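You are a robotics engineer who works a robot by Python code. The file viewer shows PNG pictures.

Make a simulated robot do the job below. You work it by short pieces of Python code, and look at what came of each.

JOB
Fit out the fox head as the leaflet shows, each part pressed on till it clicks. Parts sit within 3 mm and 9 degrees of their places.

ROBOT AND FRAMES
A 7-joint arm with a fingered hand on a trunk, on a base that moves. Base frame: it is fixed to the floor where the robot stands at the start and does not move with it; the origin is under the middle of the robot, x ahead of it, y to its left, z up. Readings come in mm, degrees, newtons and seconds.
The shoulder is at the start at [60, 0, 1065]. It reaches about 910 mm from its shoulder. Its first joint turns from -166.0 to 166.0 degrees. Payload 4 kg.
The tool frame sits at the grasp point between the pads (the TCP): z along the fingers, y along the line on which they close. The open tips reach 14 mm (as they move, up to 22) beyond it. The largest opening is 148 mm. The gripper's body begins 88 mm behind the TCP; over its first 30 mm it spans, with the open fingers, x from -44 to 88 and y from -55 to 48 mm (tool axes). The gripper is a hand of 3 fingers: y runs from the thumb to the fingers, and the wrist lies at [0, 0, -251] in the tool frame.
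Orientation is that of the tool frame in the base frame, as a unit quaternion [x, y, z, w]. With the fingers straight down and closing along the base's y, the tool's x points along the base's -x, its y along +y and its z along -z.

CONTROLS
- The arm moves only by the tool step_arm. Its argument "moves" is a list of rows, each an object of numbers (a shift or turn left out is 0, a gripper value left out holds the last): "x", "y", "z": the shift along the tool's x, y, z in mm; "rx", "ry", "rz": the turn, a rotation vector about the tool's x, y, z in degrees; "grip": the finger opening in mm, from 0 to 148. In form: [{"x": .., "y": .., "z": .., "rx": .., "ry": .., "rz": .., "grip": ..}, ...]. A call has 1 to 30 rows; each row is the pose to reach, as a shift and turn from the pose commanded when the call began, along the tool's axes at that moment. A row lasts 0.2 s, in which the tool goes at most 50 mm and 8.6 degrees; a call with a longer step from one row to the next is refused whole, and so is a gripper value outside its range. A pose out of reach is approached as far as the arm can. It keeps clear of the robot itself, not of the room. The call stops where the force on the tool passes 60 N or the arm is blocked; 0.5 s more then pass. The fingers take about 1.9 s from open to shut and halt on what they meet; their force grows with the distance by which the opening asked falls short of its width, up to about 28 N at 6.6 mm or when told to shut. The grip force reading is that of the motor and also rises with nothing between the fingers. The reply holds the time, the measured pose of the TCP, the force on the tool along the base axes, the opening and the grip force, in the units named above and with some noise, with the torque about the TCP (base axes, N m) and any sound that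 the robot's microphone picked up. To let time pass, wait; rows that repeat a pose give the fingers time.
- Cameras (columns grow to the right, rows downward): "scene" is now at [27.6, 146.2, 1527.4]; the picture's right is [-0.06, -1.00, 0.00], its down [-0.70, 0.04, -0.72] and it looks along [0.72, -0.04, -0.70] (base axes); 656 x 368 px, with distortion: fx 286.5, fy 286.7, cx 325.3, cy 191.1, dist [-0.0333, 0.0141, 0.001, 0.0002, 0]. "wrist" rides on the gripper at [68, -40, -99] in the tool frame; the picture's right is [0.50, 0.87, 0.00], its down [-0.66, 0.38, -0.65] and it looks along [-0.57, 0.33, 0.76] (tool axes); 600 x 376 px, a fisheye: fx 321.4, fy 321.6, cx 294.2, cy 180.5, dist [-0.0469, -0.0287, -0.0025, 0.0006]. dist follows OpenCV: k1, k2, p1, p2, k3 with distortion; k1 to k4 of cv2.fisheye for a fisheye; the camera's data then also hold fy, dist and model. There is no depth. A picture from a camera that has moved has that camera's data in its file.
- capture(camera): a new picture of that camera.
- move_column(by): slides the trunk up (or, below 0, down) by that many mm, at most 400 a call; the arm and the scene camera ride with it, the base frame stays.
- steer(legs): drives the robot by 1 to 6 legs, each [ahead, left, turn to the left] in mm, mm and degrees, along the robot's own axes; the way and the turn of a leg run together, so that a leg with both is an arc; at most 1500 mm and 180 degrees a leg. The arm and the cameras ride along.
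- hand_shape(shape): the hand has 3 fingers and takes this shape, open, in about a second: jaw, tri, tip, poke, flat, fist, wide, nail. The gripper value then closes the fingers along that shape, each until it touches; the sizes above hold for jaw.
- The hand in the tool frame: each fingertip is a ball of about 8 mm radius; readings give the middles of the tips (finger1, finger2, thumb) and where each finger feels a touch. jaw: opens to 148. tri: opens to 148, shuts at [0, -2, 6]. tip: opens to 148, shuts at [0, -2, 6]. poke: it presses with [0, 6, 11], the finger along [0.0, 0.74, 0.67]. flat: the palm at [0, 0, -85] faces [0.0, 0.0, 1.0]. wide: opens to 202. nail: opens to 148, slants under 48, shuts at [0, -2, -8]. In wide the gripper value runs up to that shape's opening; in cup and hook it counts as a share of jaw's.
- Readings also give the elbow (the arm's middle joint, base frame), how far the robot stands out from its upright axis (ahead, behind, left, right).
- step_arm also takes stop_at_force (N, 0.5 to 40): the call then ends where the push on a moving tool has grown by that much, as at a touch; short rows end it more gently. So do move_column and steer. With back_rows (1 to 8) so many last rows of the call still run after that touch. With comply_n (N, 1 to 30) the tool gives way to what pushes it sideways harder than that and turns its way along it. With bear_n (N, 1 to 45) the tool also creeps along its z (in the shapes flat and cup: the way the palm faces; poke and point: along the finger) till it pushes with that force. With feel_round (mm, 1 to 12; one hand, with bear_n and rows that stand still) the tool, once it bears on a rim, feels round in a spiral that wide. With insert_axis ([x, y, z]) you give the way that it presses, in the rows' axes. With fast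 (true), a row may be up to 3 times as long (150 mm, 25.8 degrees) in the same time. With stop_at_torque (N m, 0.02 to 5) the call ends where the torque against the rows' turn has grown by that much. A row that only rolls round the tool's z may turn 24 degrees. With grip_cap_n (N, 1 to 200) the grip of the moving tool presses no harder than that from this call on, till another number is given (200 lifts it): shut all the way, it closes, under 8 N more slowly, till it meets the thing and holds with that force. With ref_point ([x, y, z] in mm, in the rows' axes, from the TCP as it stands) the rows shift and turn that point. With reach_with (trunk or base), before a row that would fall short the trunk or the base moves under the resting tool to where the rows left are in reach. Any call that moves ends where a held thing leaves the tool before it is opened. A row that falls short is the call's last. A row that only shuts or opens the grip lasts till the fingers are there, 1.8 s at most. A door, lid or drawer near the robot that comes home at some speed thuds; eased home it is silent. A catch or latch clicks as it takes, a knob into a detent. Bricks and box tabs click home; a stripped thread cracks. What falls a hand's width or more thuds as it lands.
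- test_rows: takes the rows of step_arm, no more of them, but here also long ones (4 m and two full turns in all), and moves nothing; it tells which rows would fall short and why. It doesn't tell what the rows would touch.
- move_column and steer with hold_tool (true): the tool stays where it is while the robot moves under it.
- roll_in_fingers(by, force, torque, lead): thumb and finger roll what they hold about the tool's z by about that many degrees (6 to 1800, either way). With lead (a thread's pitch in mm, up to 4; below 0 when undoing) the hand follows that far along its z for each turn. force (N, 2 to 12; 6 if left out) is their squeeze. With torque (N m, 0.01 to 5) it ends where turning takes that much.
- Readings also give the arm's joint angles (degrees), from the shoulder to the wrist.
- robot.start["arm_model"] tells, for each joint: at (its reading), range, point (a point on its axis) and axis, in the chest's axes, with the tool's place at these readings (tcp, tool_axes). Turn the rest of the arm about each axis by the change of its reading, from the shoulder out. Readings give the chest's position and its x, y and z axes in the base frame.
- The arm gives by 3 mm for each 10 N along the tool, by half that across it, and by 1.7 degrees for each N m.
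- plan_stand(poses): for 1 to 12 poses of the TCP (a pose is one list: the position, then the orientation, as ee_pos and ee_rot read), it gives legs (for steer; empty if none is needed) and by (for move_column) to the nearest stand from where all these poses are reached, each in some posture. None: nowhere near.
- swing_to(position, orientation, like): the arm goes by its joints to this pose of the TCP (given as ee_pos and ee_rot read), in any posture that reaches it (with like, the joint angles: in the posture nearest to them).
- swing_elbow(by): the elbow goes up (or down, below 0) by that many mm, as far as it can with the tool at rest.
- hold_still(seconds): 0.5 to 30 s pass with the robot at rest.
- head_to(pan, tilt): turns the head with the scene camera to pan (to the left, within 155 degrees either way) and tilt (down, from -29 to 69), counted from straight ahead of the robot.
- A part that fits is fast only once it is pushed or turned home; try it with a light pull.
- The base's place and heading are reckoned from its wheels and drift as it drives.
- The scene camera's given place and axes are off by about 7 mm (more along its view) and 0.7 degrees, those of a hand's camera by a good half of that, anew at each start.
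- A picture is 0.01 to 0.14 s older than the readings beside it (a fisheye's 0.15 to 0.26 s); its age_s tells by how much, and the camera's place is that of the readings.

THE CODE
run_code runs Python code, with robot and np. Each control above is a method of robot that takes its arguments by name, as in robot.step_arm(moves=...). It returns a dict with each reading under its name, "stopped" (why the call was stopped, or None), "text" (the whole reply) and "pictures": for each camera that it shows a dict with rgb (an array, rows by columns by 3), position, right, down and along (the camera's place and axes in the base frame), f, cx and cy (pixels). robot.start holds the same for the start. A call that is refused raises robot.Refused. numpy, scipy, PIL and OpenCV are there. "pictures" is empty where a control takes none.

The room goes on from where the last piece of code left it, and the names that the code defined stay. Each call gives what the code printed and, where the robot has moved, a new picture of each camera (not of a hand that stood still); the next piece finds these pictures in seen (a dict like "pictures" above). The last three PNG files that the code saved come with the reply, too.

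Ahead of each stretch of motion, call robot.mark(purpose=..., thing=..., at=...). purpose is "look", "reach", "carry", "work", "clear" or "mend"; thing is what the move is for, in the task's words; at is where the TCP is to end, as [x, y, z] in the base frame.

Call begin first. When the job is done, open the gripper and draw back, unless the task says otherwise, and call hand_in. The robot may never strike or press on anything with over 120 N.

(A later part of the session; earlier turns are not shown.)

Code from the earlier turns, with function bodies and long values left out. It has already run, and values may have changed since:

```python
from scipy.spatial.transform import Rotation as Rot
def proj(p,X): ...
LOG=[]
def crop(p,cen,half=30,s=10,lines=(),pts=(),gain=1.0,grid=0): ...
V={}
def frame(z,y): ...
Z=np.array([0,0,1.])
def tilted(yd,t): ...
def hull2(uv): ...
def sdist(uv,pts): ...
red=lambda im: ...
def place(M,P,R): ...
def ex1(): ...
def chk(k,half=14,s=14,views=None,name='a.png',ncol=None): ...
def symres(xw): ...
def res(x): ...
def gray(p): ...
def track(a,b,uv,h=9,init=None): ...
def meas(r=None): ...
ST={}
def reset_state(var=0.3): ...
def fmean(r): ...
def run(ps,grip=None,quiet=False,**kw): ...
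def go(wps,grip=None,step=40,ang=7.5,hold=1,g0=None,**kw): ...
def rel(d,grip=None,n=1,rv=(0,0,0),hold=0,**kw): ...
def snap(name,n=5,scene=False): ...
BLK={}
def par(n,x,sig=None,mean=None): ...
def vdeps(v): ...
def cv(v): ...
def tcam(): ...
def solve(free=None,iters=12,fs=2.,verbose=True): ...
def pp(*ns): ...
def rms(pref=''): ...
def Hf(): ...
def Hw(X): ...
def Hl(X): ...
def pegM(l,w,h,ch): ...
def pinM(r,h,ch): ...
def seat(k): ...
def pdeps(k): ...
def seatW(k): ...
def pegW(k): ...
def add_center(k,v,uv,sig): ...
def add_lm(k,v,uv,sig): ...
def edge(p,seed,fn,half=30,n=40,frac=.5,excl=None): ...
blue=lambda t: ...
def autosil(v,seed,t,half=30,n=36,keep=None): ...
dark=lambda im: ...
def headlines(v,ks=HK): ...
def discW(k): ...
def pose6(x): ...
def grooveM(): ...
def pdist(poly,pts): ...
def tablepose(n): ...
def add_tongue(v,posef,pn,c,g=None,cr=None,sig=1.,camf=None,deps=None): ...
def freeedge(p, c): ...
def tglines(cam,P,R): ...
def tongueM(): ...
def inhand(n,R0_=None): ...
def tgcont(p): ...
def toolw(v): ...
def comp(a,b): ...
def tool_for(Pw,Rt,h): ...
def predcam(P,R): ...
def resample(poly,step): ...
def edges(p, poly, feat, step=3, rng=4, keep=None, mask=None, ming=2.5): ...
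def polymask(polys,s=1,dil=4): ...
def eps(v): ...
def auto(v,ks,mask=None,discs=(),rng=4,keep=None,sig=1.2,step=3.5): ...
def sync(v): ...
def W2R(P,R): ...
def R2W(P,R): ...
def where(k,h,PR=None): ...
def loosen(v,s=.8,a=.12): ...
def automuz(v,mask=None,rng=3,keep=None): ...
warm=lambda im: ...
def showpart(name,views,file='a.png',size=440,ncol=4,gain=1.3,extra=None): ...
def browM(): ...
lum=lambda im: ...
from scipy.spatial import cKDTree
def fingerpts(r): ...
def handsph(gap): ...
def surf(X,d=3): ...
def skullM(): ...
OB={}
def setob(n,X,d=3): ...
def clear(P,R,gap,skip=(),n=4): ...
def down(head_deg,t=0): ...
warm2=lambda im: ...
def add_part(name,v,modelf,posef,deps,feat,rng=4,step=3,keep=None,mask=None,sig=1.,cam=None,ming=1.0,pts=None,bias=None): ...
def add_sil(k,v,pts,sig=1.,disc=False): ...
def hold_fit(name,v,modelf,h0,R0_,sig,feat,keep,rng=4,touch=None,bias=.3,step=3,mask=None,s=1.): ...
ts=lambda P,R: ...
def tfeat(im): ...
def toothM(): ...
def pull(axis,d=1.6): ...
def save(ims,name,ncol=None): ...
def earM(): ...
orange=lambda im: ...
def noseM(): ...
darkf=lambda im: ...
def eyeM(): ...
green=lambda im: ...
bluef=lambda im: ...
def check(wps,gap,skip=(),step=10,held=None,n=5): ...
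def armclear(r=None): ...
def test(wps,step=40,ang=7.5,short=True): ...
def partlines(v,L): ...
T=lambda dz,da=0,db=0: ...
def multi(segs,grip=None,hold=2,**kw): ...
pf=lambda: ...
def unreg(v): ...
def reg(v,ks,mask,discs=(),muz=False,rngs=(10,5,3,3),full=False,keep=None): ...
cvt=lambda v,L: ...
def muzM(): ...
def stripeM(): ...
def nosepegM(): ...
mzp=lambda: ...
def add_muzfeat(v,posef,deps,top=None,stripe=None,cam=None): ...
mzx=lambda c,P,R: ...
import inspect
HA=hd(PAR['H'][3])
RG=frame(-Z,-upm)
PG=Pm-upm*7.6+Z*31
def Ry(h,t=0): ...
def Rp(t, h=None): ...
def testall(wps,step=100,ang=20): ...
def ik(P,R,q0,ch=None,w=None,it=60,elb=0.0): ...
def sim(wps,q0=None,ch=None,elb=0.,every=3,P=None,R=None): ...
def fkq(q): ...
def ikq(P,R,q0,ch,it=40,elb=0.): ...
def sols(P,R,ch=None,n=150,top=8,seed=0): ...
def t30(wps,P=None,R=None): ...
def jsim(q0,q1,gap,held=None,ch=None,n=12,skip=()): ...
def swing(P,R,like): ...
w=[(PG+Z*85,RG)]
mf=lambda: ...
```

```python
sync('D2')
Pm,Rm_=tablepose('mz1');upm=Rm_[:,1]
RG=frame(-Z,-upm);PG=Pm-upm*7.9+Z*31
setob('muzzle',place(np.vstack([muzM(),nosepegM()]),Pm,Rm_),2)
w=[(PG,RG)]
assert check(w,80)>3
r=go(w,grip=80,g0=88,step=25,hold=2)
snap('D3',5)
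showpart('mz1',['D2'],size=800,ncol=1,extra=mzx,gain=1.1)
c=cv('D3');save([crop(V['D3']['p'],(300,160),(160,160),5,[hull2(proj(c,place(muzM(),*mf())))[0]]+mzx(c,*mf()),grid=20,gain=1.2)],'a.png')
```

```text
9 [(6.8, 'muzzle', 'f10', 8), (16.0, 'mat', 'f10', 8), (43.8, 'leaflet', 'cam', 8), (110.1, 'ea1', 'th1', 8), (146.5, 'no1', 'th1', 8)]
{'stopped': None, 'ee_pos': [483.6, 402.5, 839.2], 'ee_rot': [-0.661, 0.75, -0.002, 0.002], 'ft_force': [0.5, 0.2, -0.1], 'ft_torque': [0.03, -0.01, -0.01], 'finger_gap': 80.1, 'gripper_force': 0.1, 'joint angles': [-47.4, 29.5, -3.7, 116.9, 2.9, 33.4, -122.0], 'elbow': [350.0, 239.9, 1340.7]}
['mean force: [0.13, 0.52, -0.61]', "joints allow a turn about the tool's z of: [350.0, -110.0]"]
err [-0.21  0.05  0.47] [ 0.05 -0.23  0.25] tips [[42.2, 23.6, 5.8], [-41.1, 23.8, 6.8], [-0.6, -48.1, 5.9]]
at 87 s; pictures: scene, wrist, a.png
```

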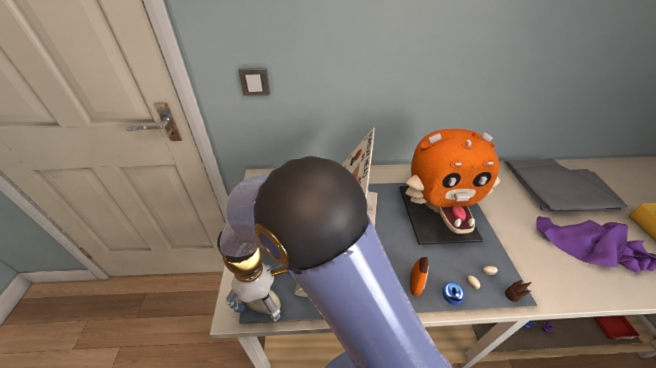

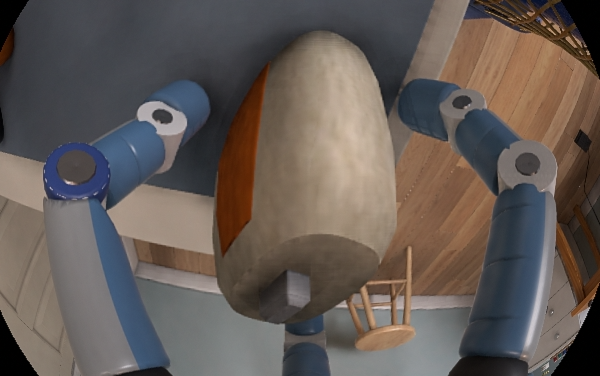

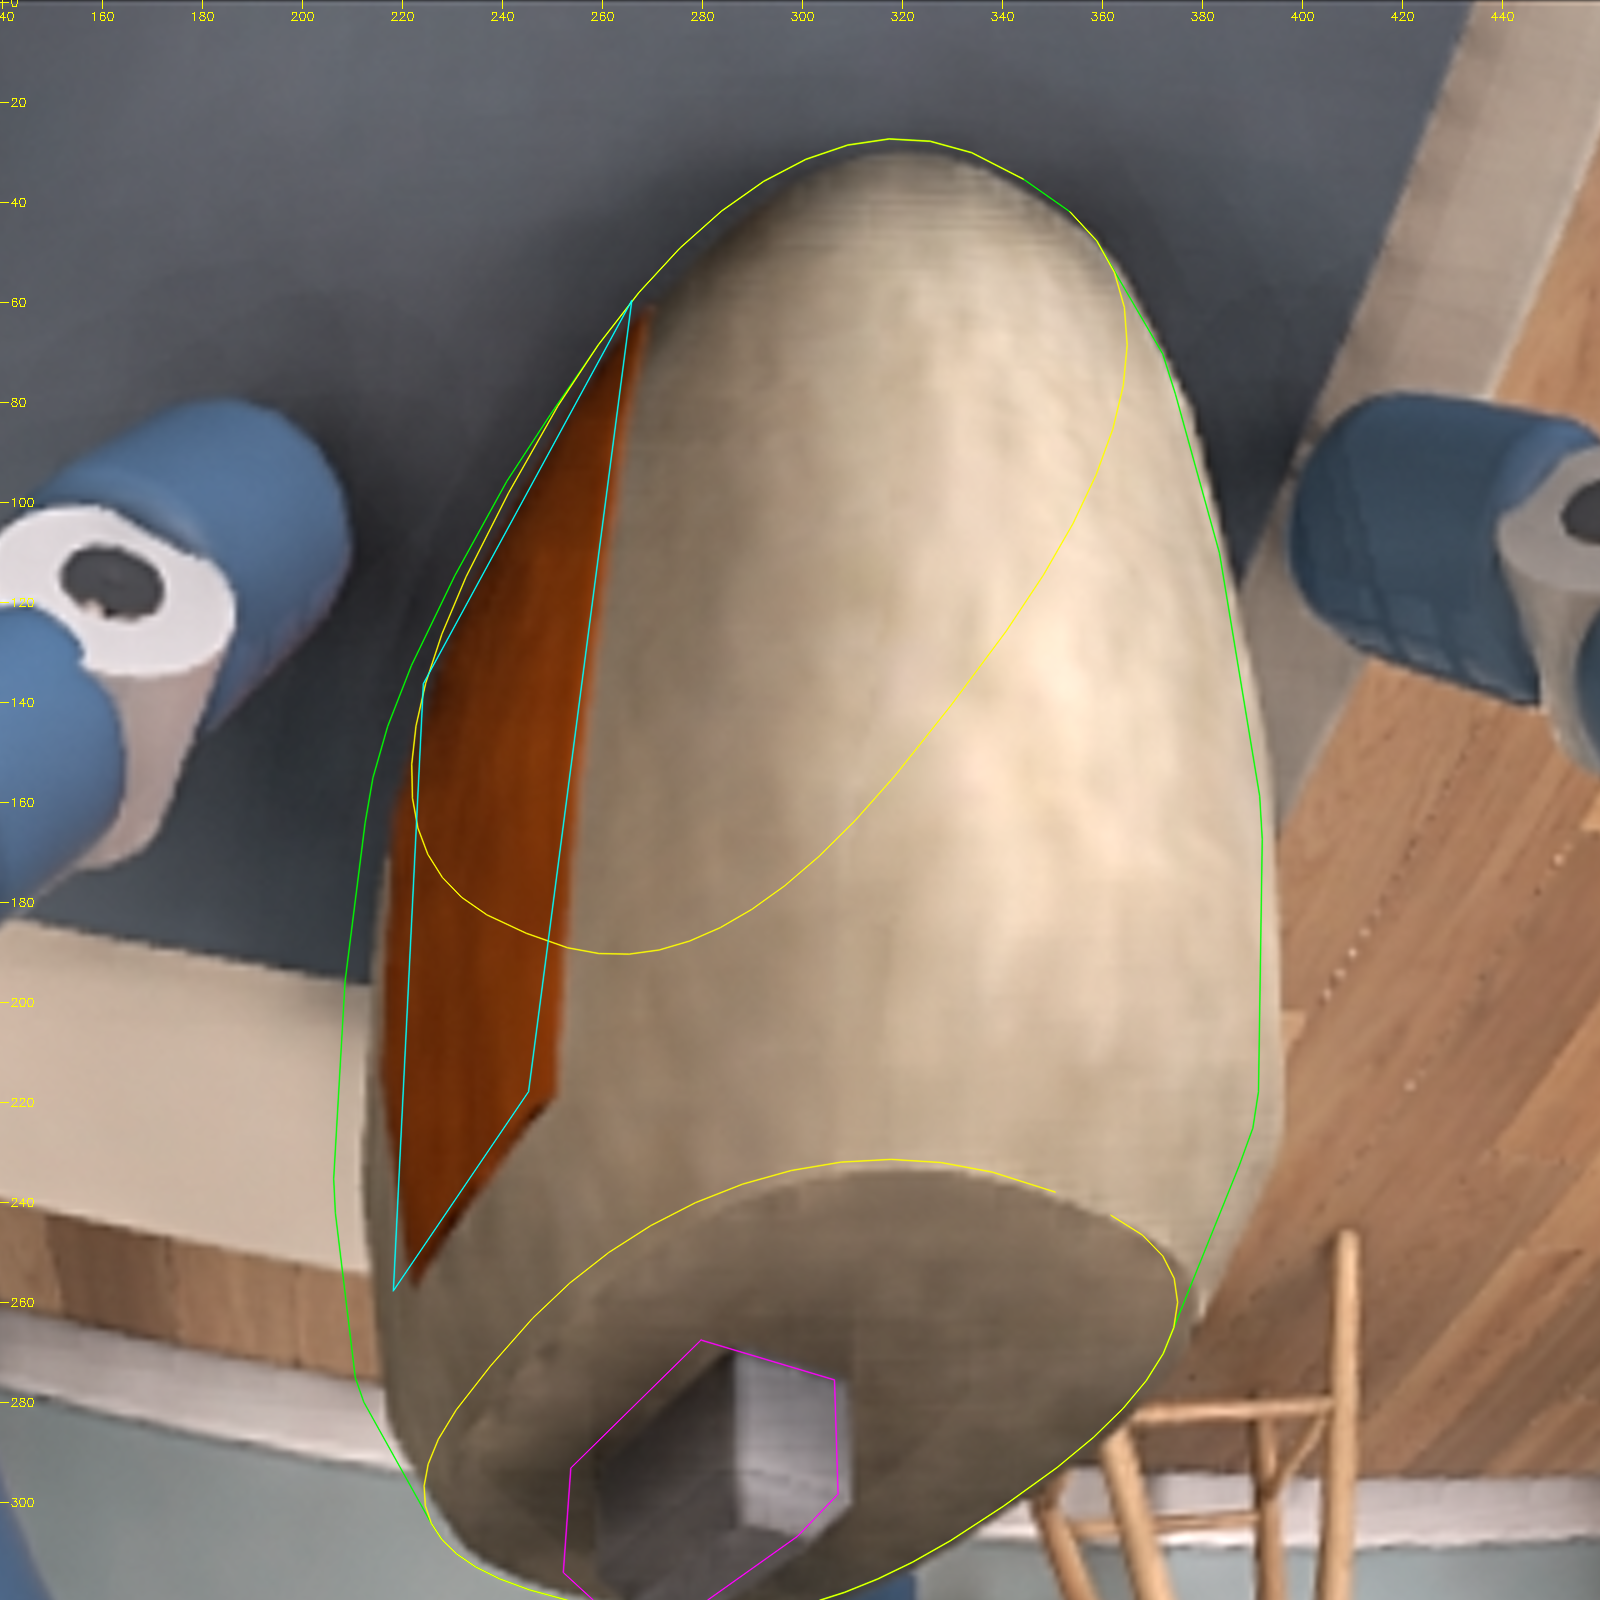

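```python
robot.mark(purpose='reach',thing='muzzle',at=PG.tolist())
r=rel([0,0,0],grip=40,n=1,hold=1,grip_cap_n=12)
print(r['touch'])
snap('D4',6)
save([crop(V[v]['p'],(305,178),(100,156),4.5,grid=20,gain=1.5) for v in('D3','D4')],'a.png',2)
save([crop(V[v]['p'],(300,270),(95,62),9,grid=10,gain=2.0) for v in('D3',)],'b.png',1)
```

```text
{'stopped': None, 'ee_pos': [483.6, 402.5, 839.2], 'ee_rot': [-0.661, 0.75, -0.002, 0.002], 'ft_force': [-0.7, 0.3, 0.9], 'ft_torque': [0.02, -0.02, -0.01], 'finger_gap': 52.1, 'gripper_force': 12.7, 'joint angles': [-47.4, 29.5, -3.7, 116.9, 2.9, 33.4, -121.9], 'elbow': [350.0, 239.9, 1340.7]}
['mean force: [-0.03, -0.15, 0.36]', 'touch: [[25.3, 12.1, 4.8], [-24.3, 11.6, 4.7], [-0.1, -28.4, 5.7]]', "joints allow a turn about the tool's z of: [350.0, -110.0]"]
err [-0.06  0.07  0.1 ] [ 0.02 -0.08  0.09] tips [[27.6, 17.6, 5.4], [-27.2, 17.1, 4.8], [0.0, -34.2, 5.9]]
[[25.3, 12.1, 4.8], [-24.3, 11.6, 4.7], [-0.1, -28.4, 5.7]]
at 88 s; pictures: scene, wrist, a.png, b.png
```

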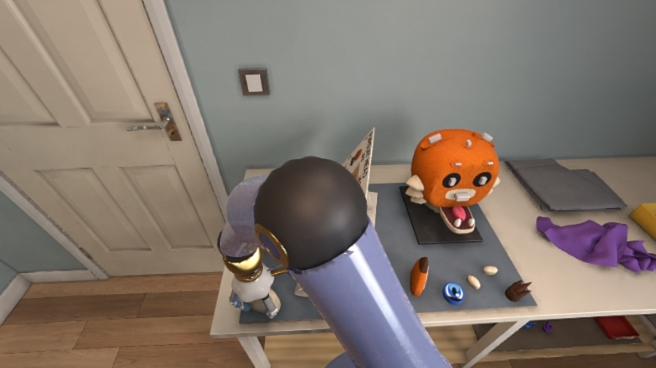

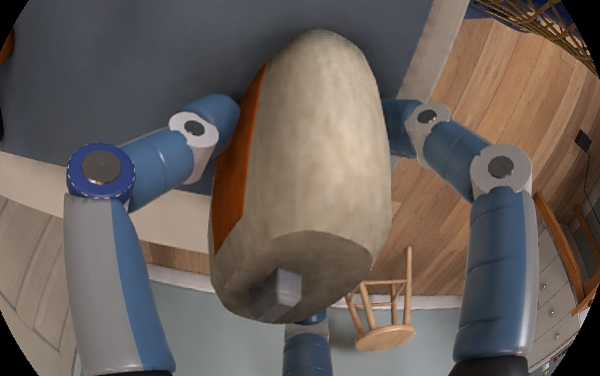

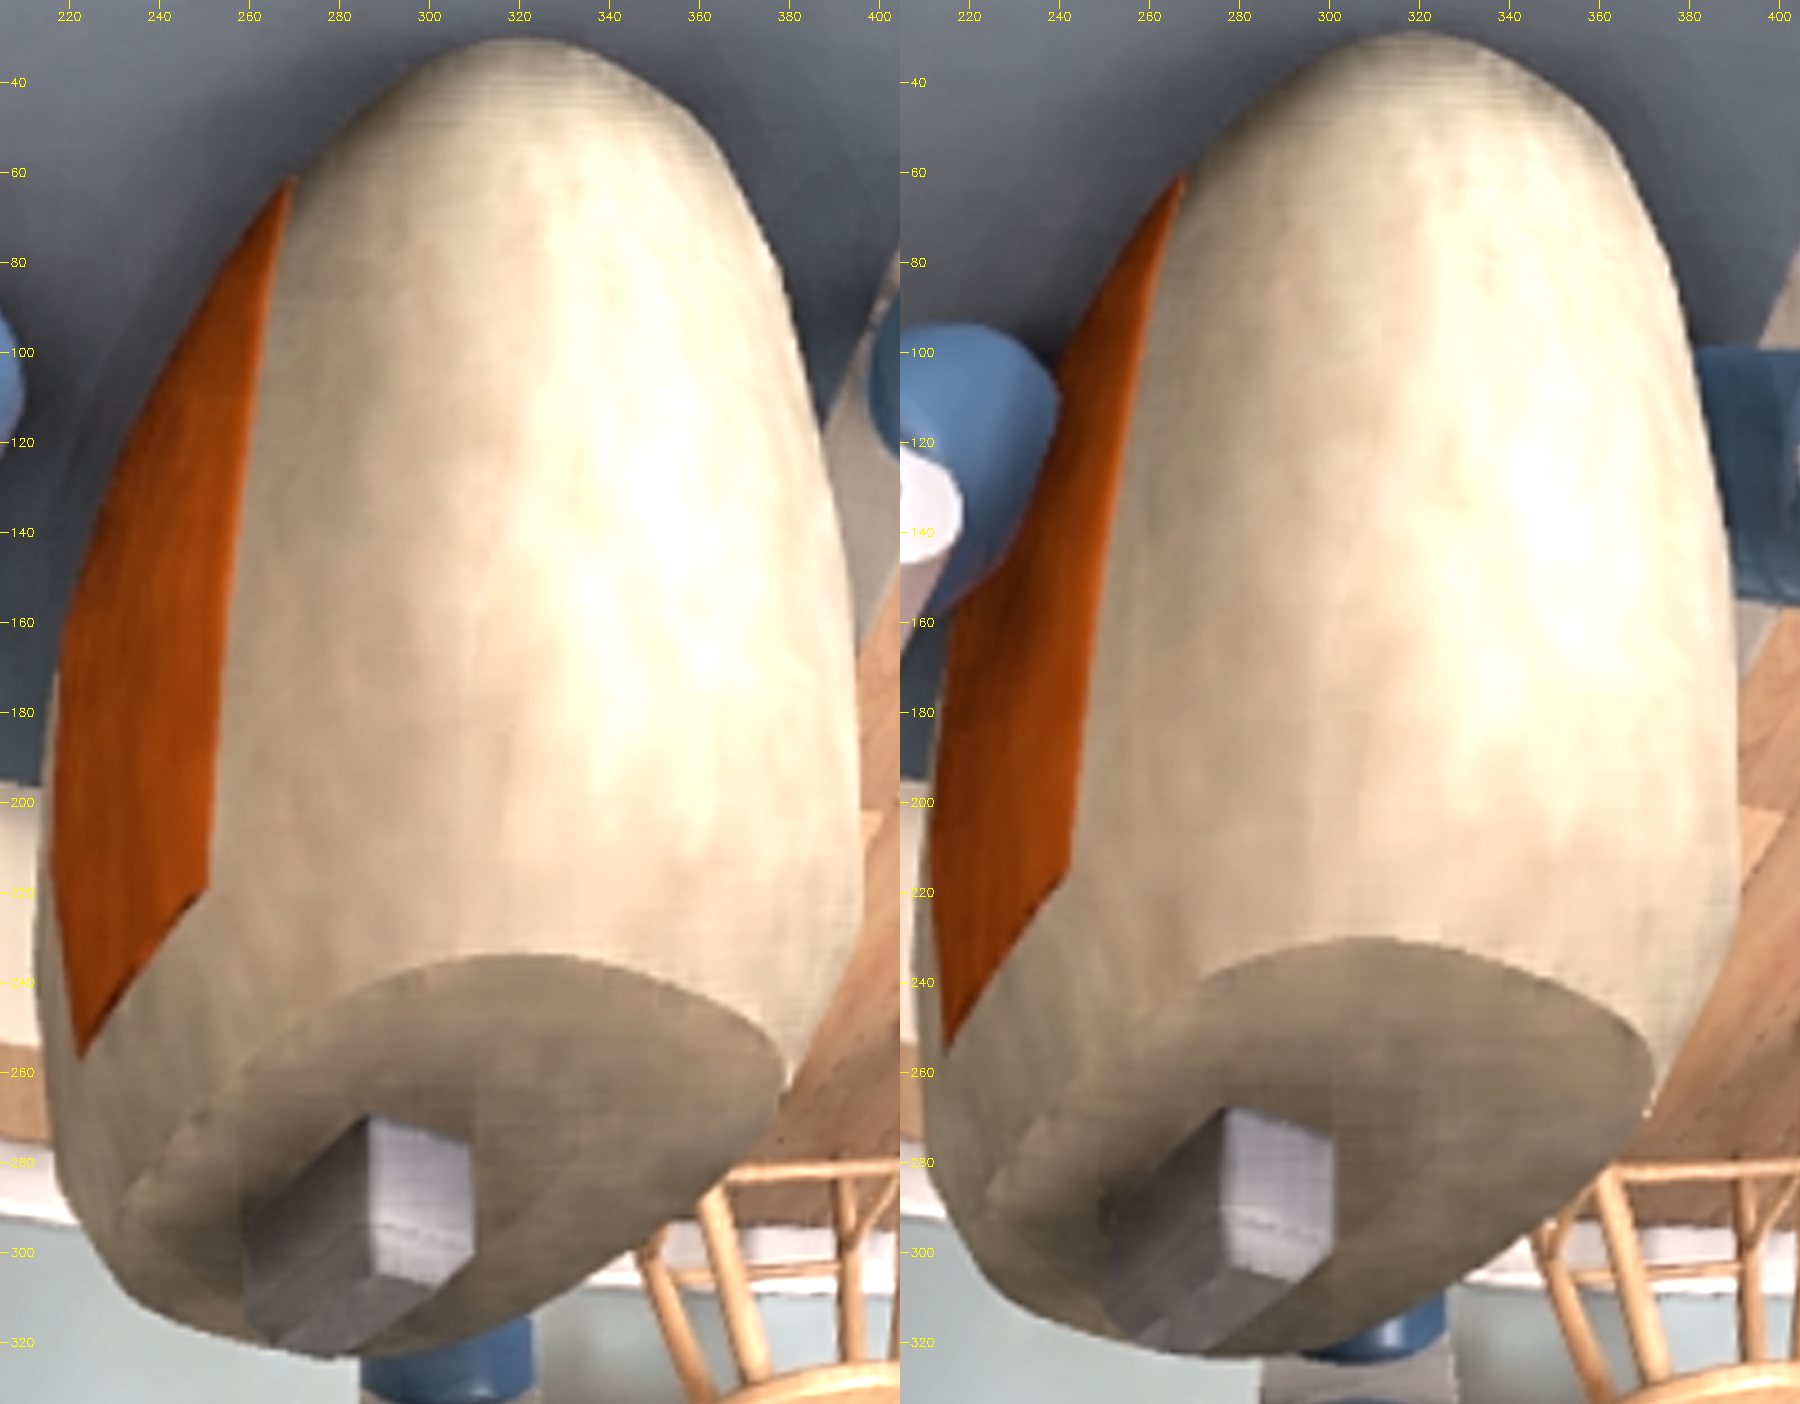

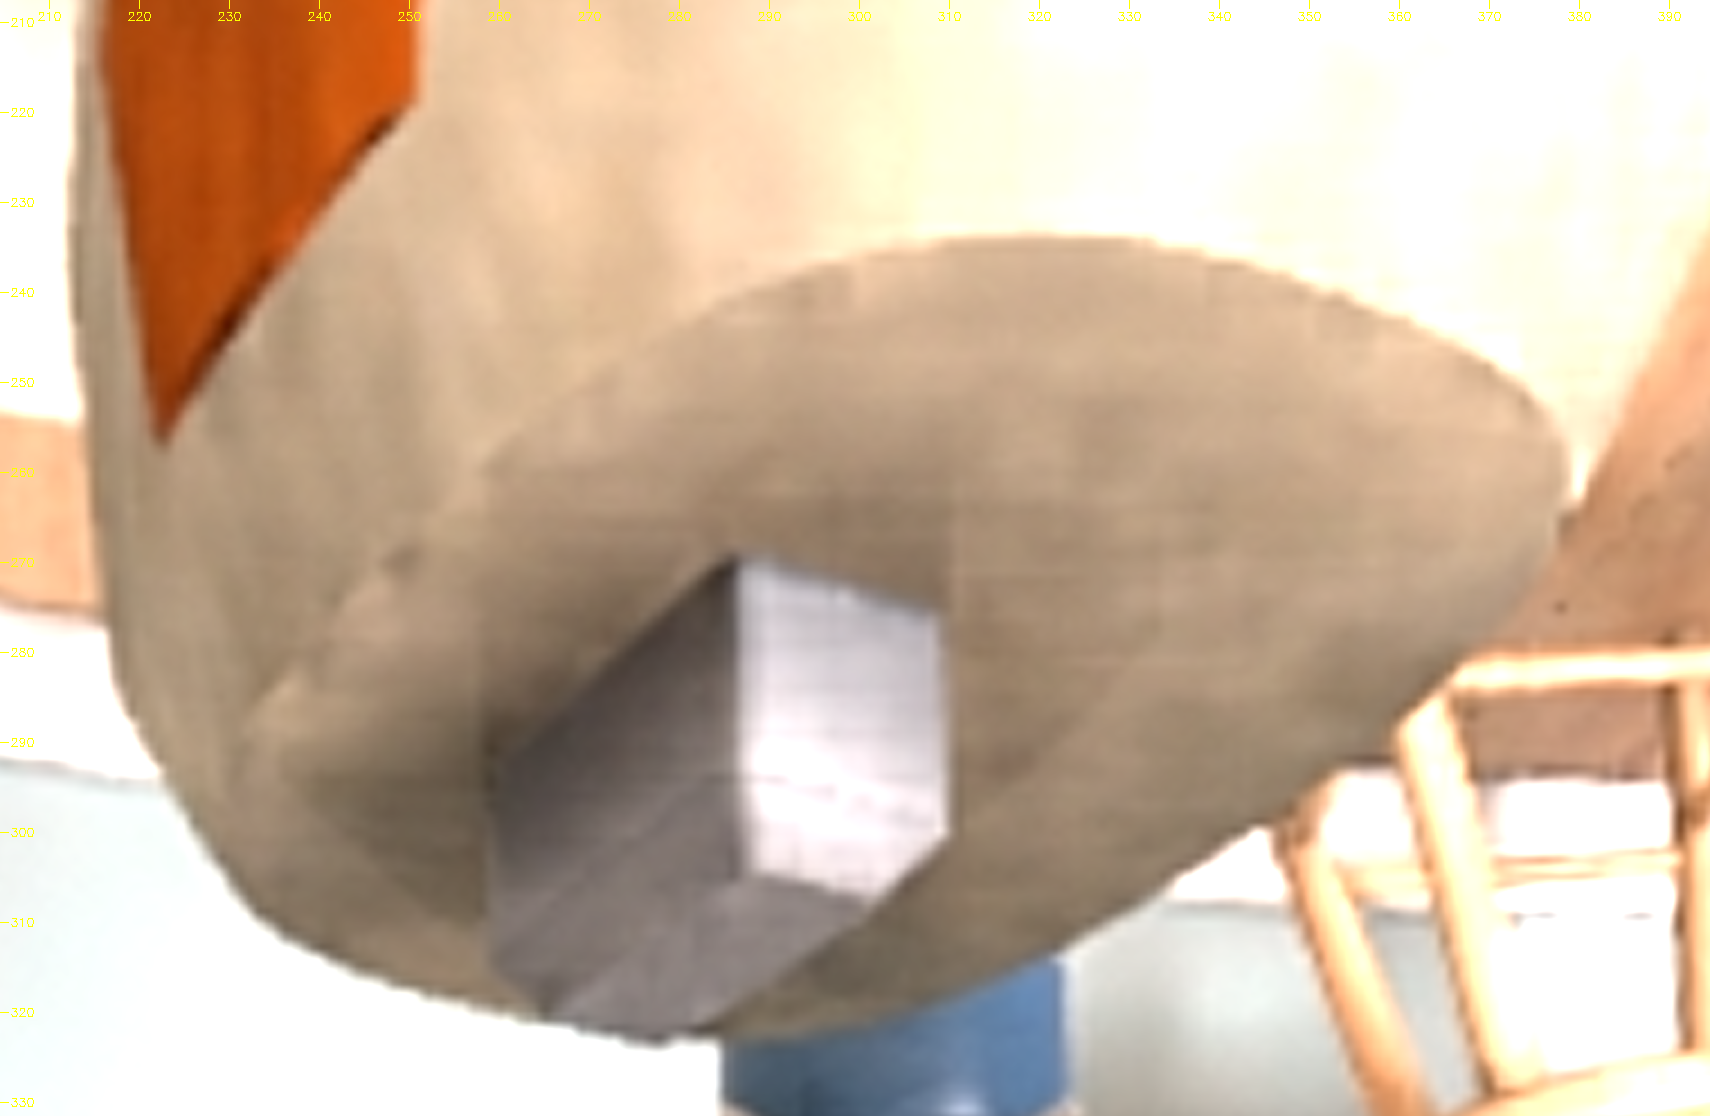

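```python
for fn,r in LOG:
    if fn=='step_arm' and 69<r['time_s']<78:
        print(r['time_s'],r['ee_pos'],r.get('mean force',r['ft_force']),r['ft_torque'],r['finger_gap'],r['fingertips'],r.get('touch'),r['stopped'])
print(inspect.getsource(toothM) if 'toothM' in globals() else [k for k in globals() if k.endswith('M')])
for k in('thL','thR'):
    OB['vis'+k]=cKDTree(surf(place(toothM(),*seatW(k)),1))
Ps,Rs=seatW('muz');RI=frame(HA,-Z)
for depth,gap in((31,52),(26,53),(21,54)):
    print('depth',depth)
    for d in(26,22,18,12,6,0):
        print(d,[c for c in clear(Ps-HA*(depth+d)-Z*8,RI,gap,('peg_muz','peg_thL','peg_thR','peg_tongue'),7)])
for k in('thL','thR'): del OB['vis'+k]
for fn,r in LOG:
    if fn=='step_arm' and 70<r['time_s']<76:
        P=np.array(r['ee_pos']);R=Rot.from_quat(r['ee_rot']).as_matrix()
        OB['vis']=cKDTree(surf(place(toothM(),*seatW('thR')),1));print(r['time_s'],clear(P,R,r['finger_gap'],('toothL','peg_thL','peg_thR'),4));del OB['vis']
```

```text
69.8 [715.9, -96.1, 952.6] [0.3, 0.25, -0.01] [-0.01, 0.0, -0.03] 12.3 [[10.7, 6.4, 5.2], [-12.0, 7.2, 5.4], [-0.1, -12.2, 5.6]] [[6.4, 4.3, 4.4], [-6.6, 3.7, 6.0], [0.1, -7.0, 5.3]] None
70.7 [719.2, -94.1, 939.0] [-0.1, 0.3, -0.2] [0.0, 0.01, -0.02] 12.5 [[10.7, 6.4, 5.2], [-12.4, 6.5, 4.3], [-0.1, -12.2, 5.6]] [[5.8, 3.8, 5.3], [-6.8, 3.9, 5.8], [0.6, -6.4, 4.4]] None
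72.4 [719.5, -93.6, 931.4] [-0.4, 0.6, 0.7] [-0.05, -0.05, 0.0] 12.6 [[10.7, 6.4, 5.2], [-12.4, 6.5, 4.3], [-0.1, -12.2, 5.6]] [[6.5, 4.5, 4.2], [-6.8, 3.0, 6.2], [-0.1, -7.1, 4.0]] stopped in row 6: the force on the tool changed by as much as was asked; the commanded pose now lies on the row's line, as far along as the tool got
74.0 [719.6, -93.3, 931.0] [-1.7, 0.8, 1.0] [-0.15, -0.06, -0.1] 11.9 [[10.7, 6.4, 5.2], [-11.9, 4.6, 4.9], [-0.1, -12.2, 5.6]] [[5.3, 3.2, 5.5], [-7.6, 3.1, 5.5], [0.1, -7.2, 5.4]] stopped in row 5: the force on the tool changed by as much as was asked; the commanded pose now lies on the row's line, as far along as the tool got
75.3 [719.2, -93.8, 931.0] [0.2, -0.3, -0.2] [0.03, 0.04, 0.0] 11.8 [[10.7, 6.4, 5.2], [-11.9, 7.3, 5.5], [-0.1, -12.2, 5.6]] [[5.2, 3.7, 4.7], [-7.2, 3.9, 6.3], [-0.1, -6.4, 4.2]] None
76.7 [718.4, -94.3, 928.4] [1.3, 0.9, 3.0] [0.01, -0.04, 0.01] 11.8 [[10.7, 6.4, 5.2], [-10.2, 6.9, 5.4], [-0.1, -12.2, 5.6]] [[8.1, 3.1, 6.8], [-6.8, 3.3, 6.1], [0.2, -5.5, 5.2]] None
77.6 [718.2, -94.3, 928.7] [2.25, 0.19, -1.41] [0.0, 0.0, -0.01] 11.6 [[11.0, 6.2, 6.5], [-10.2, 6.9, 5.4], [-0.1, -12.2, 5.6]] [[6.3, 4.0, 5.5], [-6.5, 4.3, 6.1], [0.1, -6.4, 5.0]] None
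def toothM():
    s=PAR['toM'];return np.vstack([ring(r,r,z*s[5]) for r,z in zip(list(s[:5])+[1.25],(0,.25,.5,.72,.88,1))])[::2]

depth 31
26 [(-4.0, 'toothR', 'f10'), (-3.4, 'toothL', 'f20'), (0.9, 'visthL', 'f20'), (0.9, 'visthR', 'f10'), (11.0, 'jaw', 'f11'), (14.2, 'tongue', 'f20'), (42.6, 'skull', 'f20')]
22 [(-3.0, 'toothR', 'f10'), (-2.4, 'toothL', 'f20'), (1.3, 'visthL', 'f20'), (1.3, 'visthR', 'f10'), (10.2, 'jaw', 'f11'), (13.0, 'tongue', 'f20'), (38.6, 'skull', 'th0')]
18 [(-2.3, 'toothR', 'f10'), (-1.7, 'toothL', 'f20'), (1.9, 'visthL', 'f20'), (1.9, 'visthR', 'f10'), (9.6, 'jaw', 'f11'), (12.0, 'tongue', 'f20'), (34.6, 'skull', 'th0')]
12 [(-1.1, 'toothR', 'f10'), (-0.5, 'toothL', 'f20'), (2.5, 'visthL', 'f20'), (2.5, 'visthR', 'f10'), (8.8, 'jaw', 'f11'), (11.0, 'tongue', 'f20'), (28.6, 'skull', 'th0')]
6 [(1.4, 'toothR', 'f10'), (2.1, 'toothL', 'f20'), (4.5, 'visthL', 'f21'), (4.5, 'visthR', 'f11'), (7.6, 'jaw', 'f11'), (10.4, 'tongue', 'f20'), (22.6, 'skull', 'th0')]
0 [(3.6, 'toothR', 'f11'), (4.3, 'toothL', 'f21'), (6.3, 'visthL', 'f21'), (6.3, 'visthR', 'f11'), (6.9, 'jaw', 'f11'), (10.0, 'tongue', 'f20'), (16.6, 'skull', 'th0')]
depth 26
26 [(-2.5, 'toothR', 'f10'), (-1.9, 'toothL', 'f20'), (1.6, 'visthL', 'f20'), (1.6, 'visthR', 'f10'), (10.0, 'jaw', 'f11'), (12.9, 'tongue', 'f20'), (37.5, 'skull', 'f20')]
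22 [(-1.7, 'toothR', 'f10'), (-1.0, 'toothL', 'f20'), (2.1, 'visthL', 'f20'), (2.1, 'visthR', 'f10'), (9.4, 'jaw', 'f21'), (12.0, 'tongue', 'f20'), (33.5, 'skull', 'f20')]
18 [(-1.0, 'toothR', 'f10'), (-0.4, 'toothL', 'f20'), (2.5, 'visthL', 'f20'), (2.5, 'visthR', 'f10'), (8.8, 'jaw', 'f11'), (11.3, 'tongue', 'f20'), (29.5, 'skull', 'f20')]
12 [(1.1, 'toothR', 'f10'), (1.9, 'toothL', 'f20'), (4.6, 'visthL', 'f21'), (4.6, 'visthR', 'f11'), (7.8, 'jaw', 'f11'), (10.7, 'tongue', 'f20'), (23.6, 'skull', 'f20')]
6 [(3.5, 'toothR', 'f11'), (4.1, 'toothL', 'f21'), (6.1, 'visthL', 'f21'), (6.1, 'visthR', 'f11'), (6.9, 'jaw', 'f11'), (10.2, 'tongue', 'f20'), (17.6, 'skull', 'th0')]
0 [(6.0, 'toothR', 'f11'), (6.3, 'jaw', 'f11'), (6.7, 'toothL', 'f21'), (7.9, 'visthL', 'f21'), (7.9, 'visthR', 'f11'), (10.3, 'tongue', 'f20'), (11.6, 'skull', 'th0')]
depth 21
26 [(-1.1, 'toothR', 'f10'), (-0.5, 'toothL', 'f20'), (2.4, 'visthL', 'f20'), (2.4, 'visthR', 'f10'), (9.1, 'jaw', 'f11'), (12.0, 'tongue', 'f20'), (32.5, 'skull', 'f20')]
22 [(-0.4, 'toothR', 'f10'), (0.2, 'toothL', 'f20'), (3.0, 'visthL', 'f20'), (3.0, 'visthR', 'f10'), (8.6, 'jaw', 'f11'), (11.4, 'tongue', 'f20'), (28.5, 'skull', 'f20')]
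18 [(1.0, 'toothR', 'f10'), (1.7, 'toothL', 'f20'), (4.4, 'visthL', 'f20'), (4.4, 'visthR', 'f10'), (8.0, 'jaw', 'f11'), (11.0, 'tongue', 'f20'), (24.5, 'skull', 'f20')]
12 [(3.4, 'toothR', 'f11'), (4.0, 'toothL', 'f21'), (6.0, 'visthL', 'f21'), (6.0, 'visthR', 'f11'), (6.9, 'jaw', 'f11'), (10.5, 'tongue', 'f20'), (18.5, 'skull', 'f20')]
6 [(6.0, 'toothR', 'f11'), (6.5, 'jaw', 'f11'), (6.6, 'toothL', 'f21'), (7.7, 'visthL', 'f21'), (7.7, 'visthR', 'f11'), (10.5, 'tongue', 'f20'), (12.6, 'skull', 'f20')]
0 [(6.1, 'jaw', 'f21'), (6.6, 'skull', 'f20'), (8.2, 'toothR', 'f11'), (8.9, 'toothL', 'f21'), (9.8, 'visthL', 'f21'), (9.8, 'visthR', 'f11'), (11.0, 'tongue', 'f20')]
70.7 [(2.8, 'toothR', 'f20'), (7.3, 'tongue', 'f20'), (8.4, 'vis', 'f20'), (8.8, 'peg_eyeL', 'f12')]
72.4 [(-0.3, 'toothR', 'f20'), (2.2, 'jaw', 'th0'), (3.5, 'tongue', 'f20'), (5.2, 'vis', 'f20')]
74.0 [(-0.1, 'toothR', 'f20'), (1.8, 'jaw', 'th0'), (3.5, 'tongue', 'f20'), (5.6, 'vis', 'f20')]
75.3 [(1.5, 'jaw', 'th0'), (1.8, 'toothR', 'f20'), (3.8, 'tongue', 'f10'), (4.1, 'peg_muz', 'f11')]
at 88 s; pictures: none, as the robot has not moved
```

```python
P,R=ST['P'].copy(),ST['R'].copy()
P2=P+[0,0,-12.3]
robot.mark(purpose='reach',thing='muzzle',at=P2.tolist())
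r=run([(P,R),(P+[0,0,-7],R),(P2,R),(P2,R),(P2,R),(P2,R)],[64,64,64,64,40,40],grip_cap_n=14)
print(r['touch'])
snap('D5',6)
save([crop(V[v]['p'],(305,190),(100,166),4.5,grid=20,gain=1.5) for v in('D3','D5')],'a.png',2)
```

```text
{'stopped': None, 'ee_pos': [484.2, 404.1, 827.1], 'ee_rot': [-0.661, 0.75, -0.002, 0.002], 'ft_force': [0.9, 0.1, 0.5], 'ft_torque': [0.01, -0.01, 0.03], 'finger_gap': 53.6, 'gripper_force': 13.8, 'joint angles': [-47.1, 31.2, -3.4, 117.0, 2.9, 31.7, -121.9], 'elbow': [355.1, 249.7, 1335.0]}
['mean force: [0.1, -0.05, 0.04]', 'touch: [[24.4, 12.8, 5.1], [-22.1, 11.0, 3.9], [-0.3, -31.5, 4.5]]', "joints allow a turn about the tool's z of: [350.0, -110.0]"]
err [ 1.37  0.71 -0.39] [-0.08 -0.03  0.03] tips [[26.1, 17.4, 3.5], [-23.3, 15.3, 3.8], [0.1, -36.0, 5.9]]
[[24.4, 12.8, 5.1], [-22.1, 11.0, 3.9], [-0.3, -31.5, 4.5]]
at 91 s; pictures: scene, wrist, a.png
```

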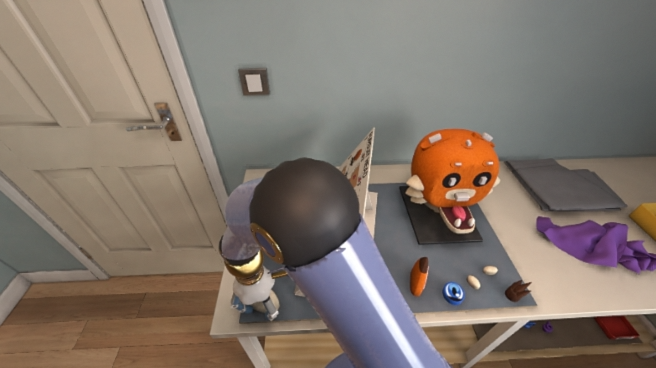

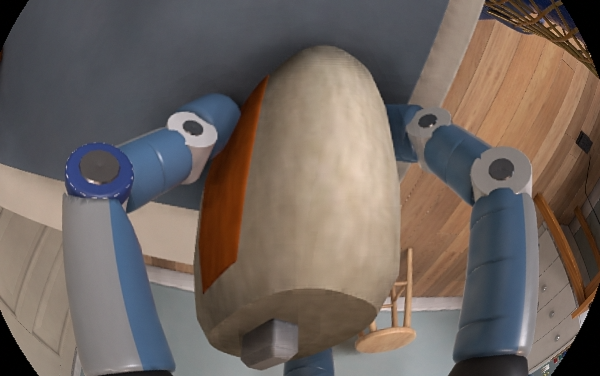

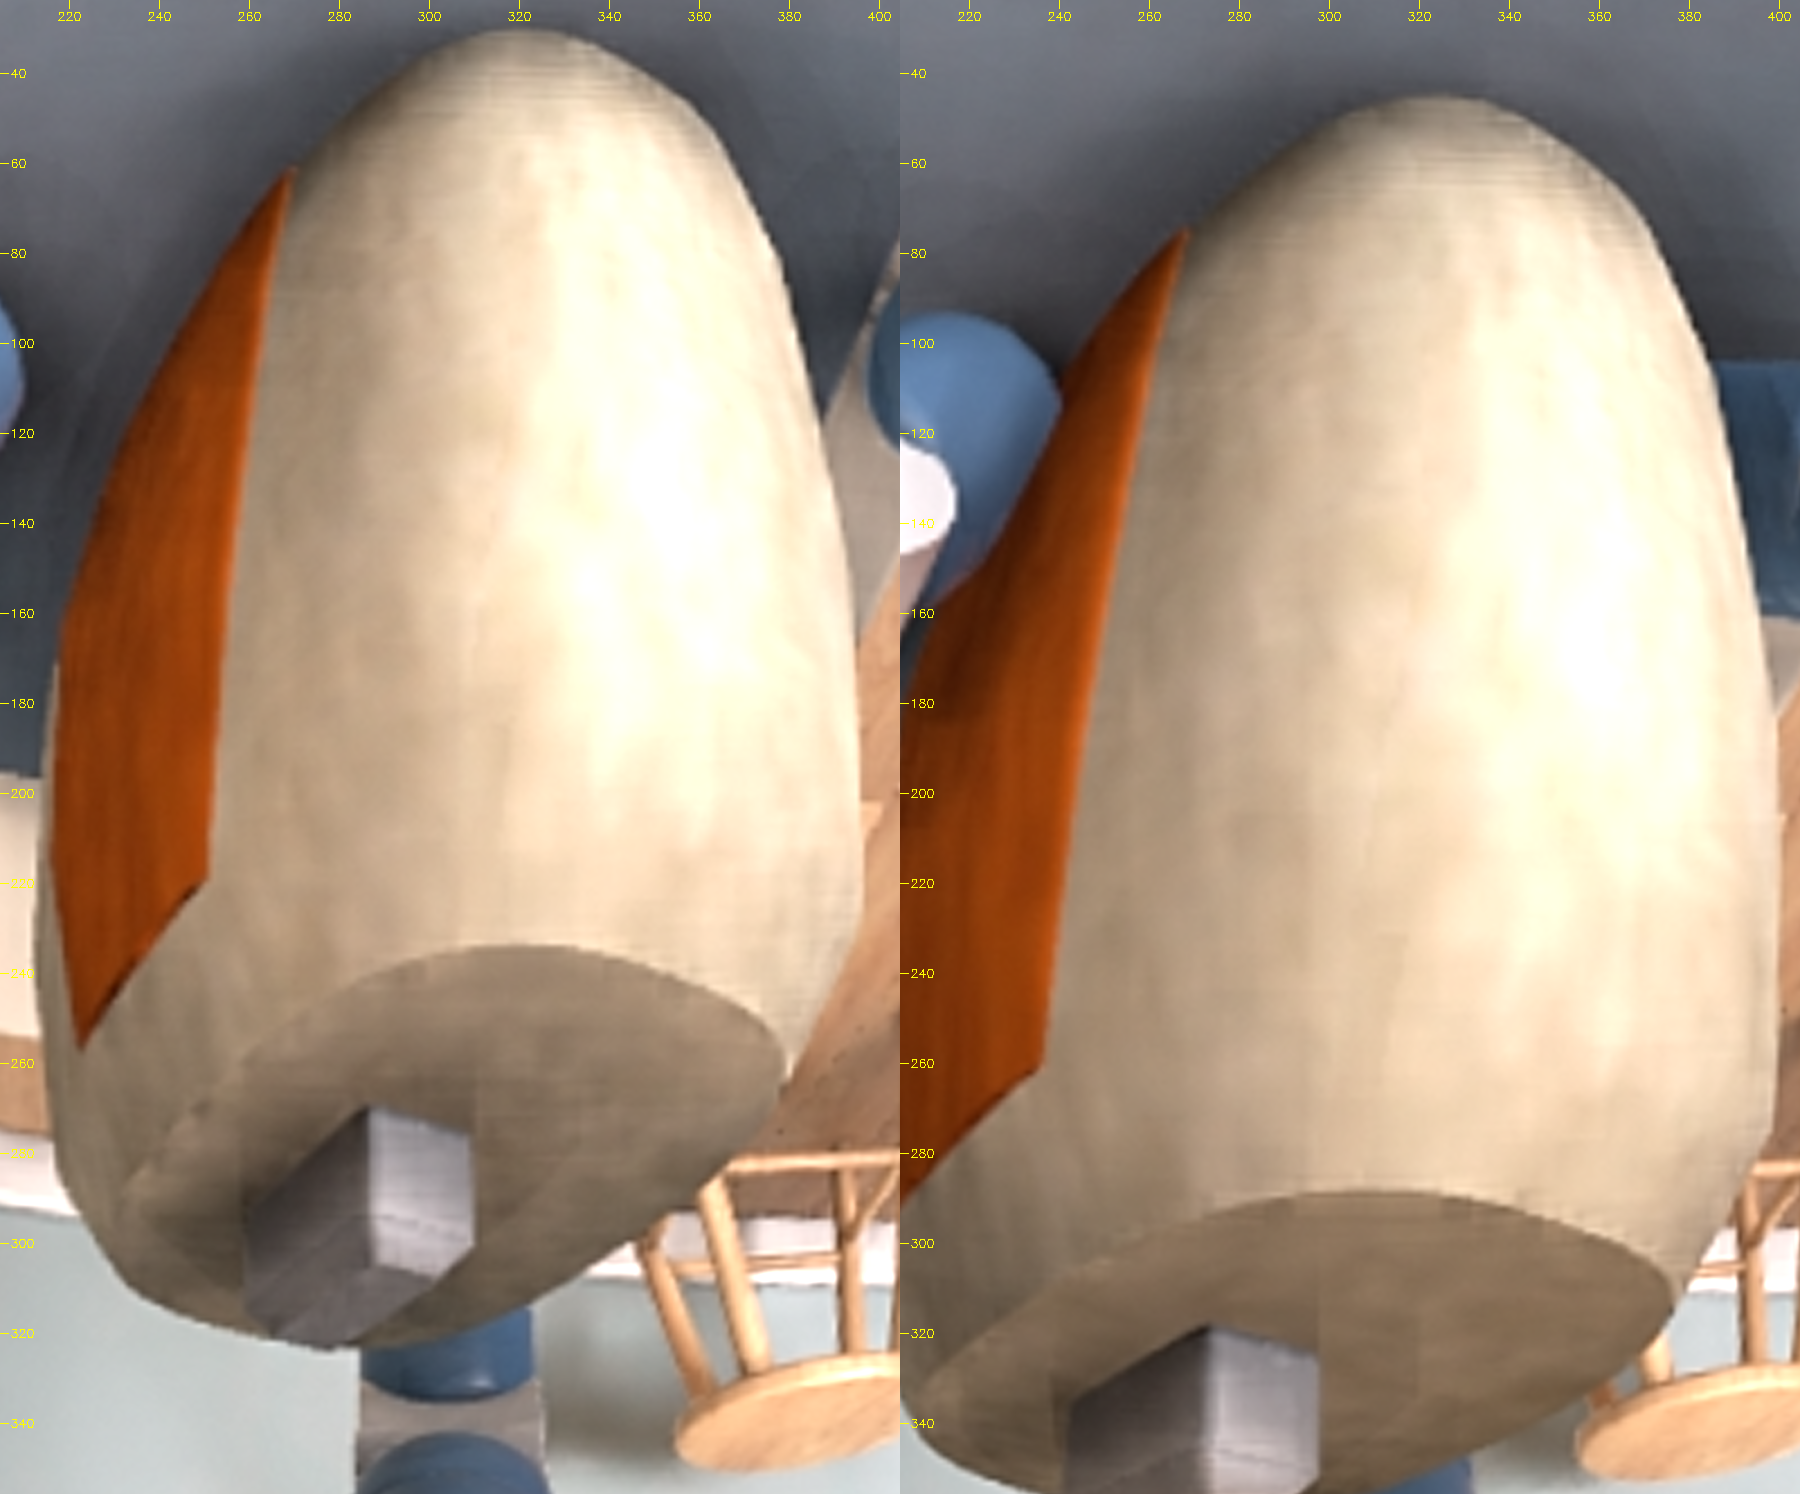

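```python
save([crop(V['D5']['p'],(298,305),(108,70),8.5,grid=10,gain=2.0)],'b.png',1)
save([crop(V['D5']['p'],(268,80),(16,16),20,grid=5,gain=1.5),crop(V['D3']['p'],(268,66),(16,16),20,grid=5,gain=1.5),crop(V['D2']['p'],(275,22),(16,16),20,grid=5,gain=1.5)],'a.png',3)
```

```text
at 91 s; pictures: b.png, a.png
```

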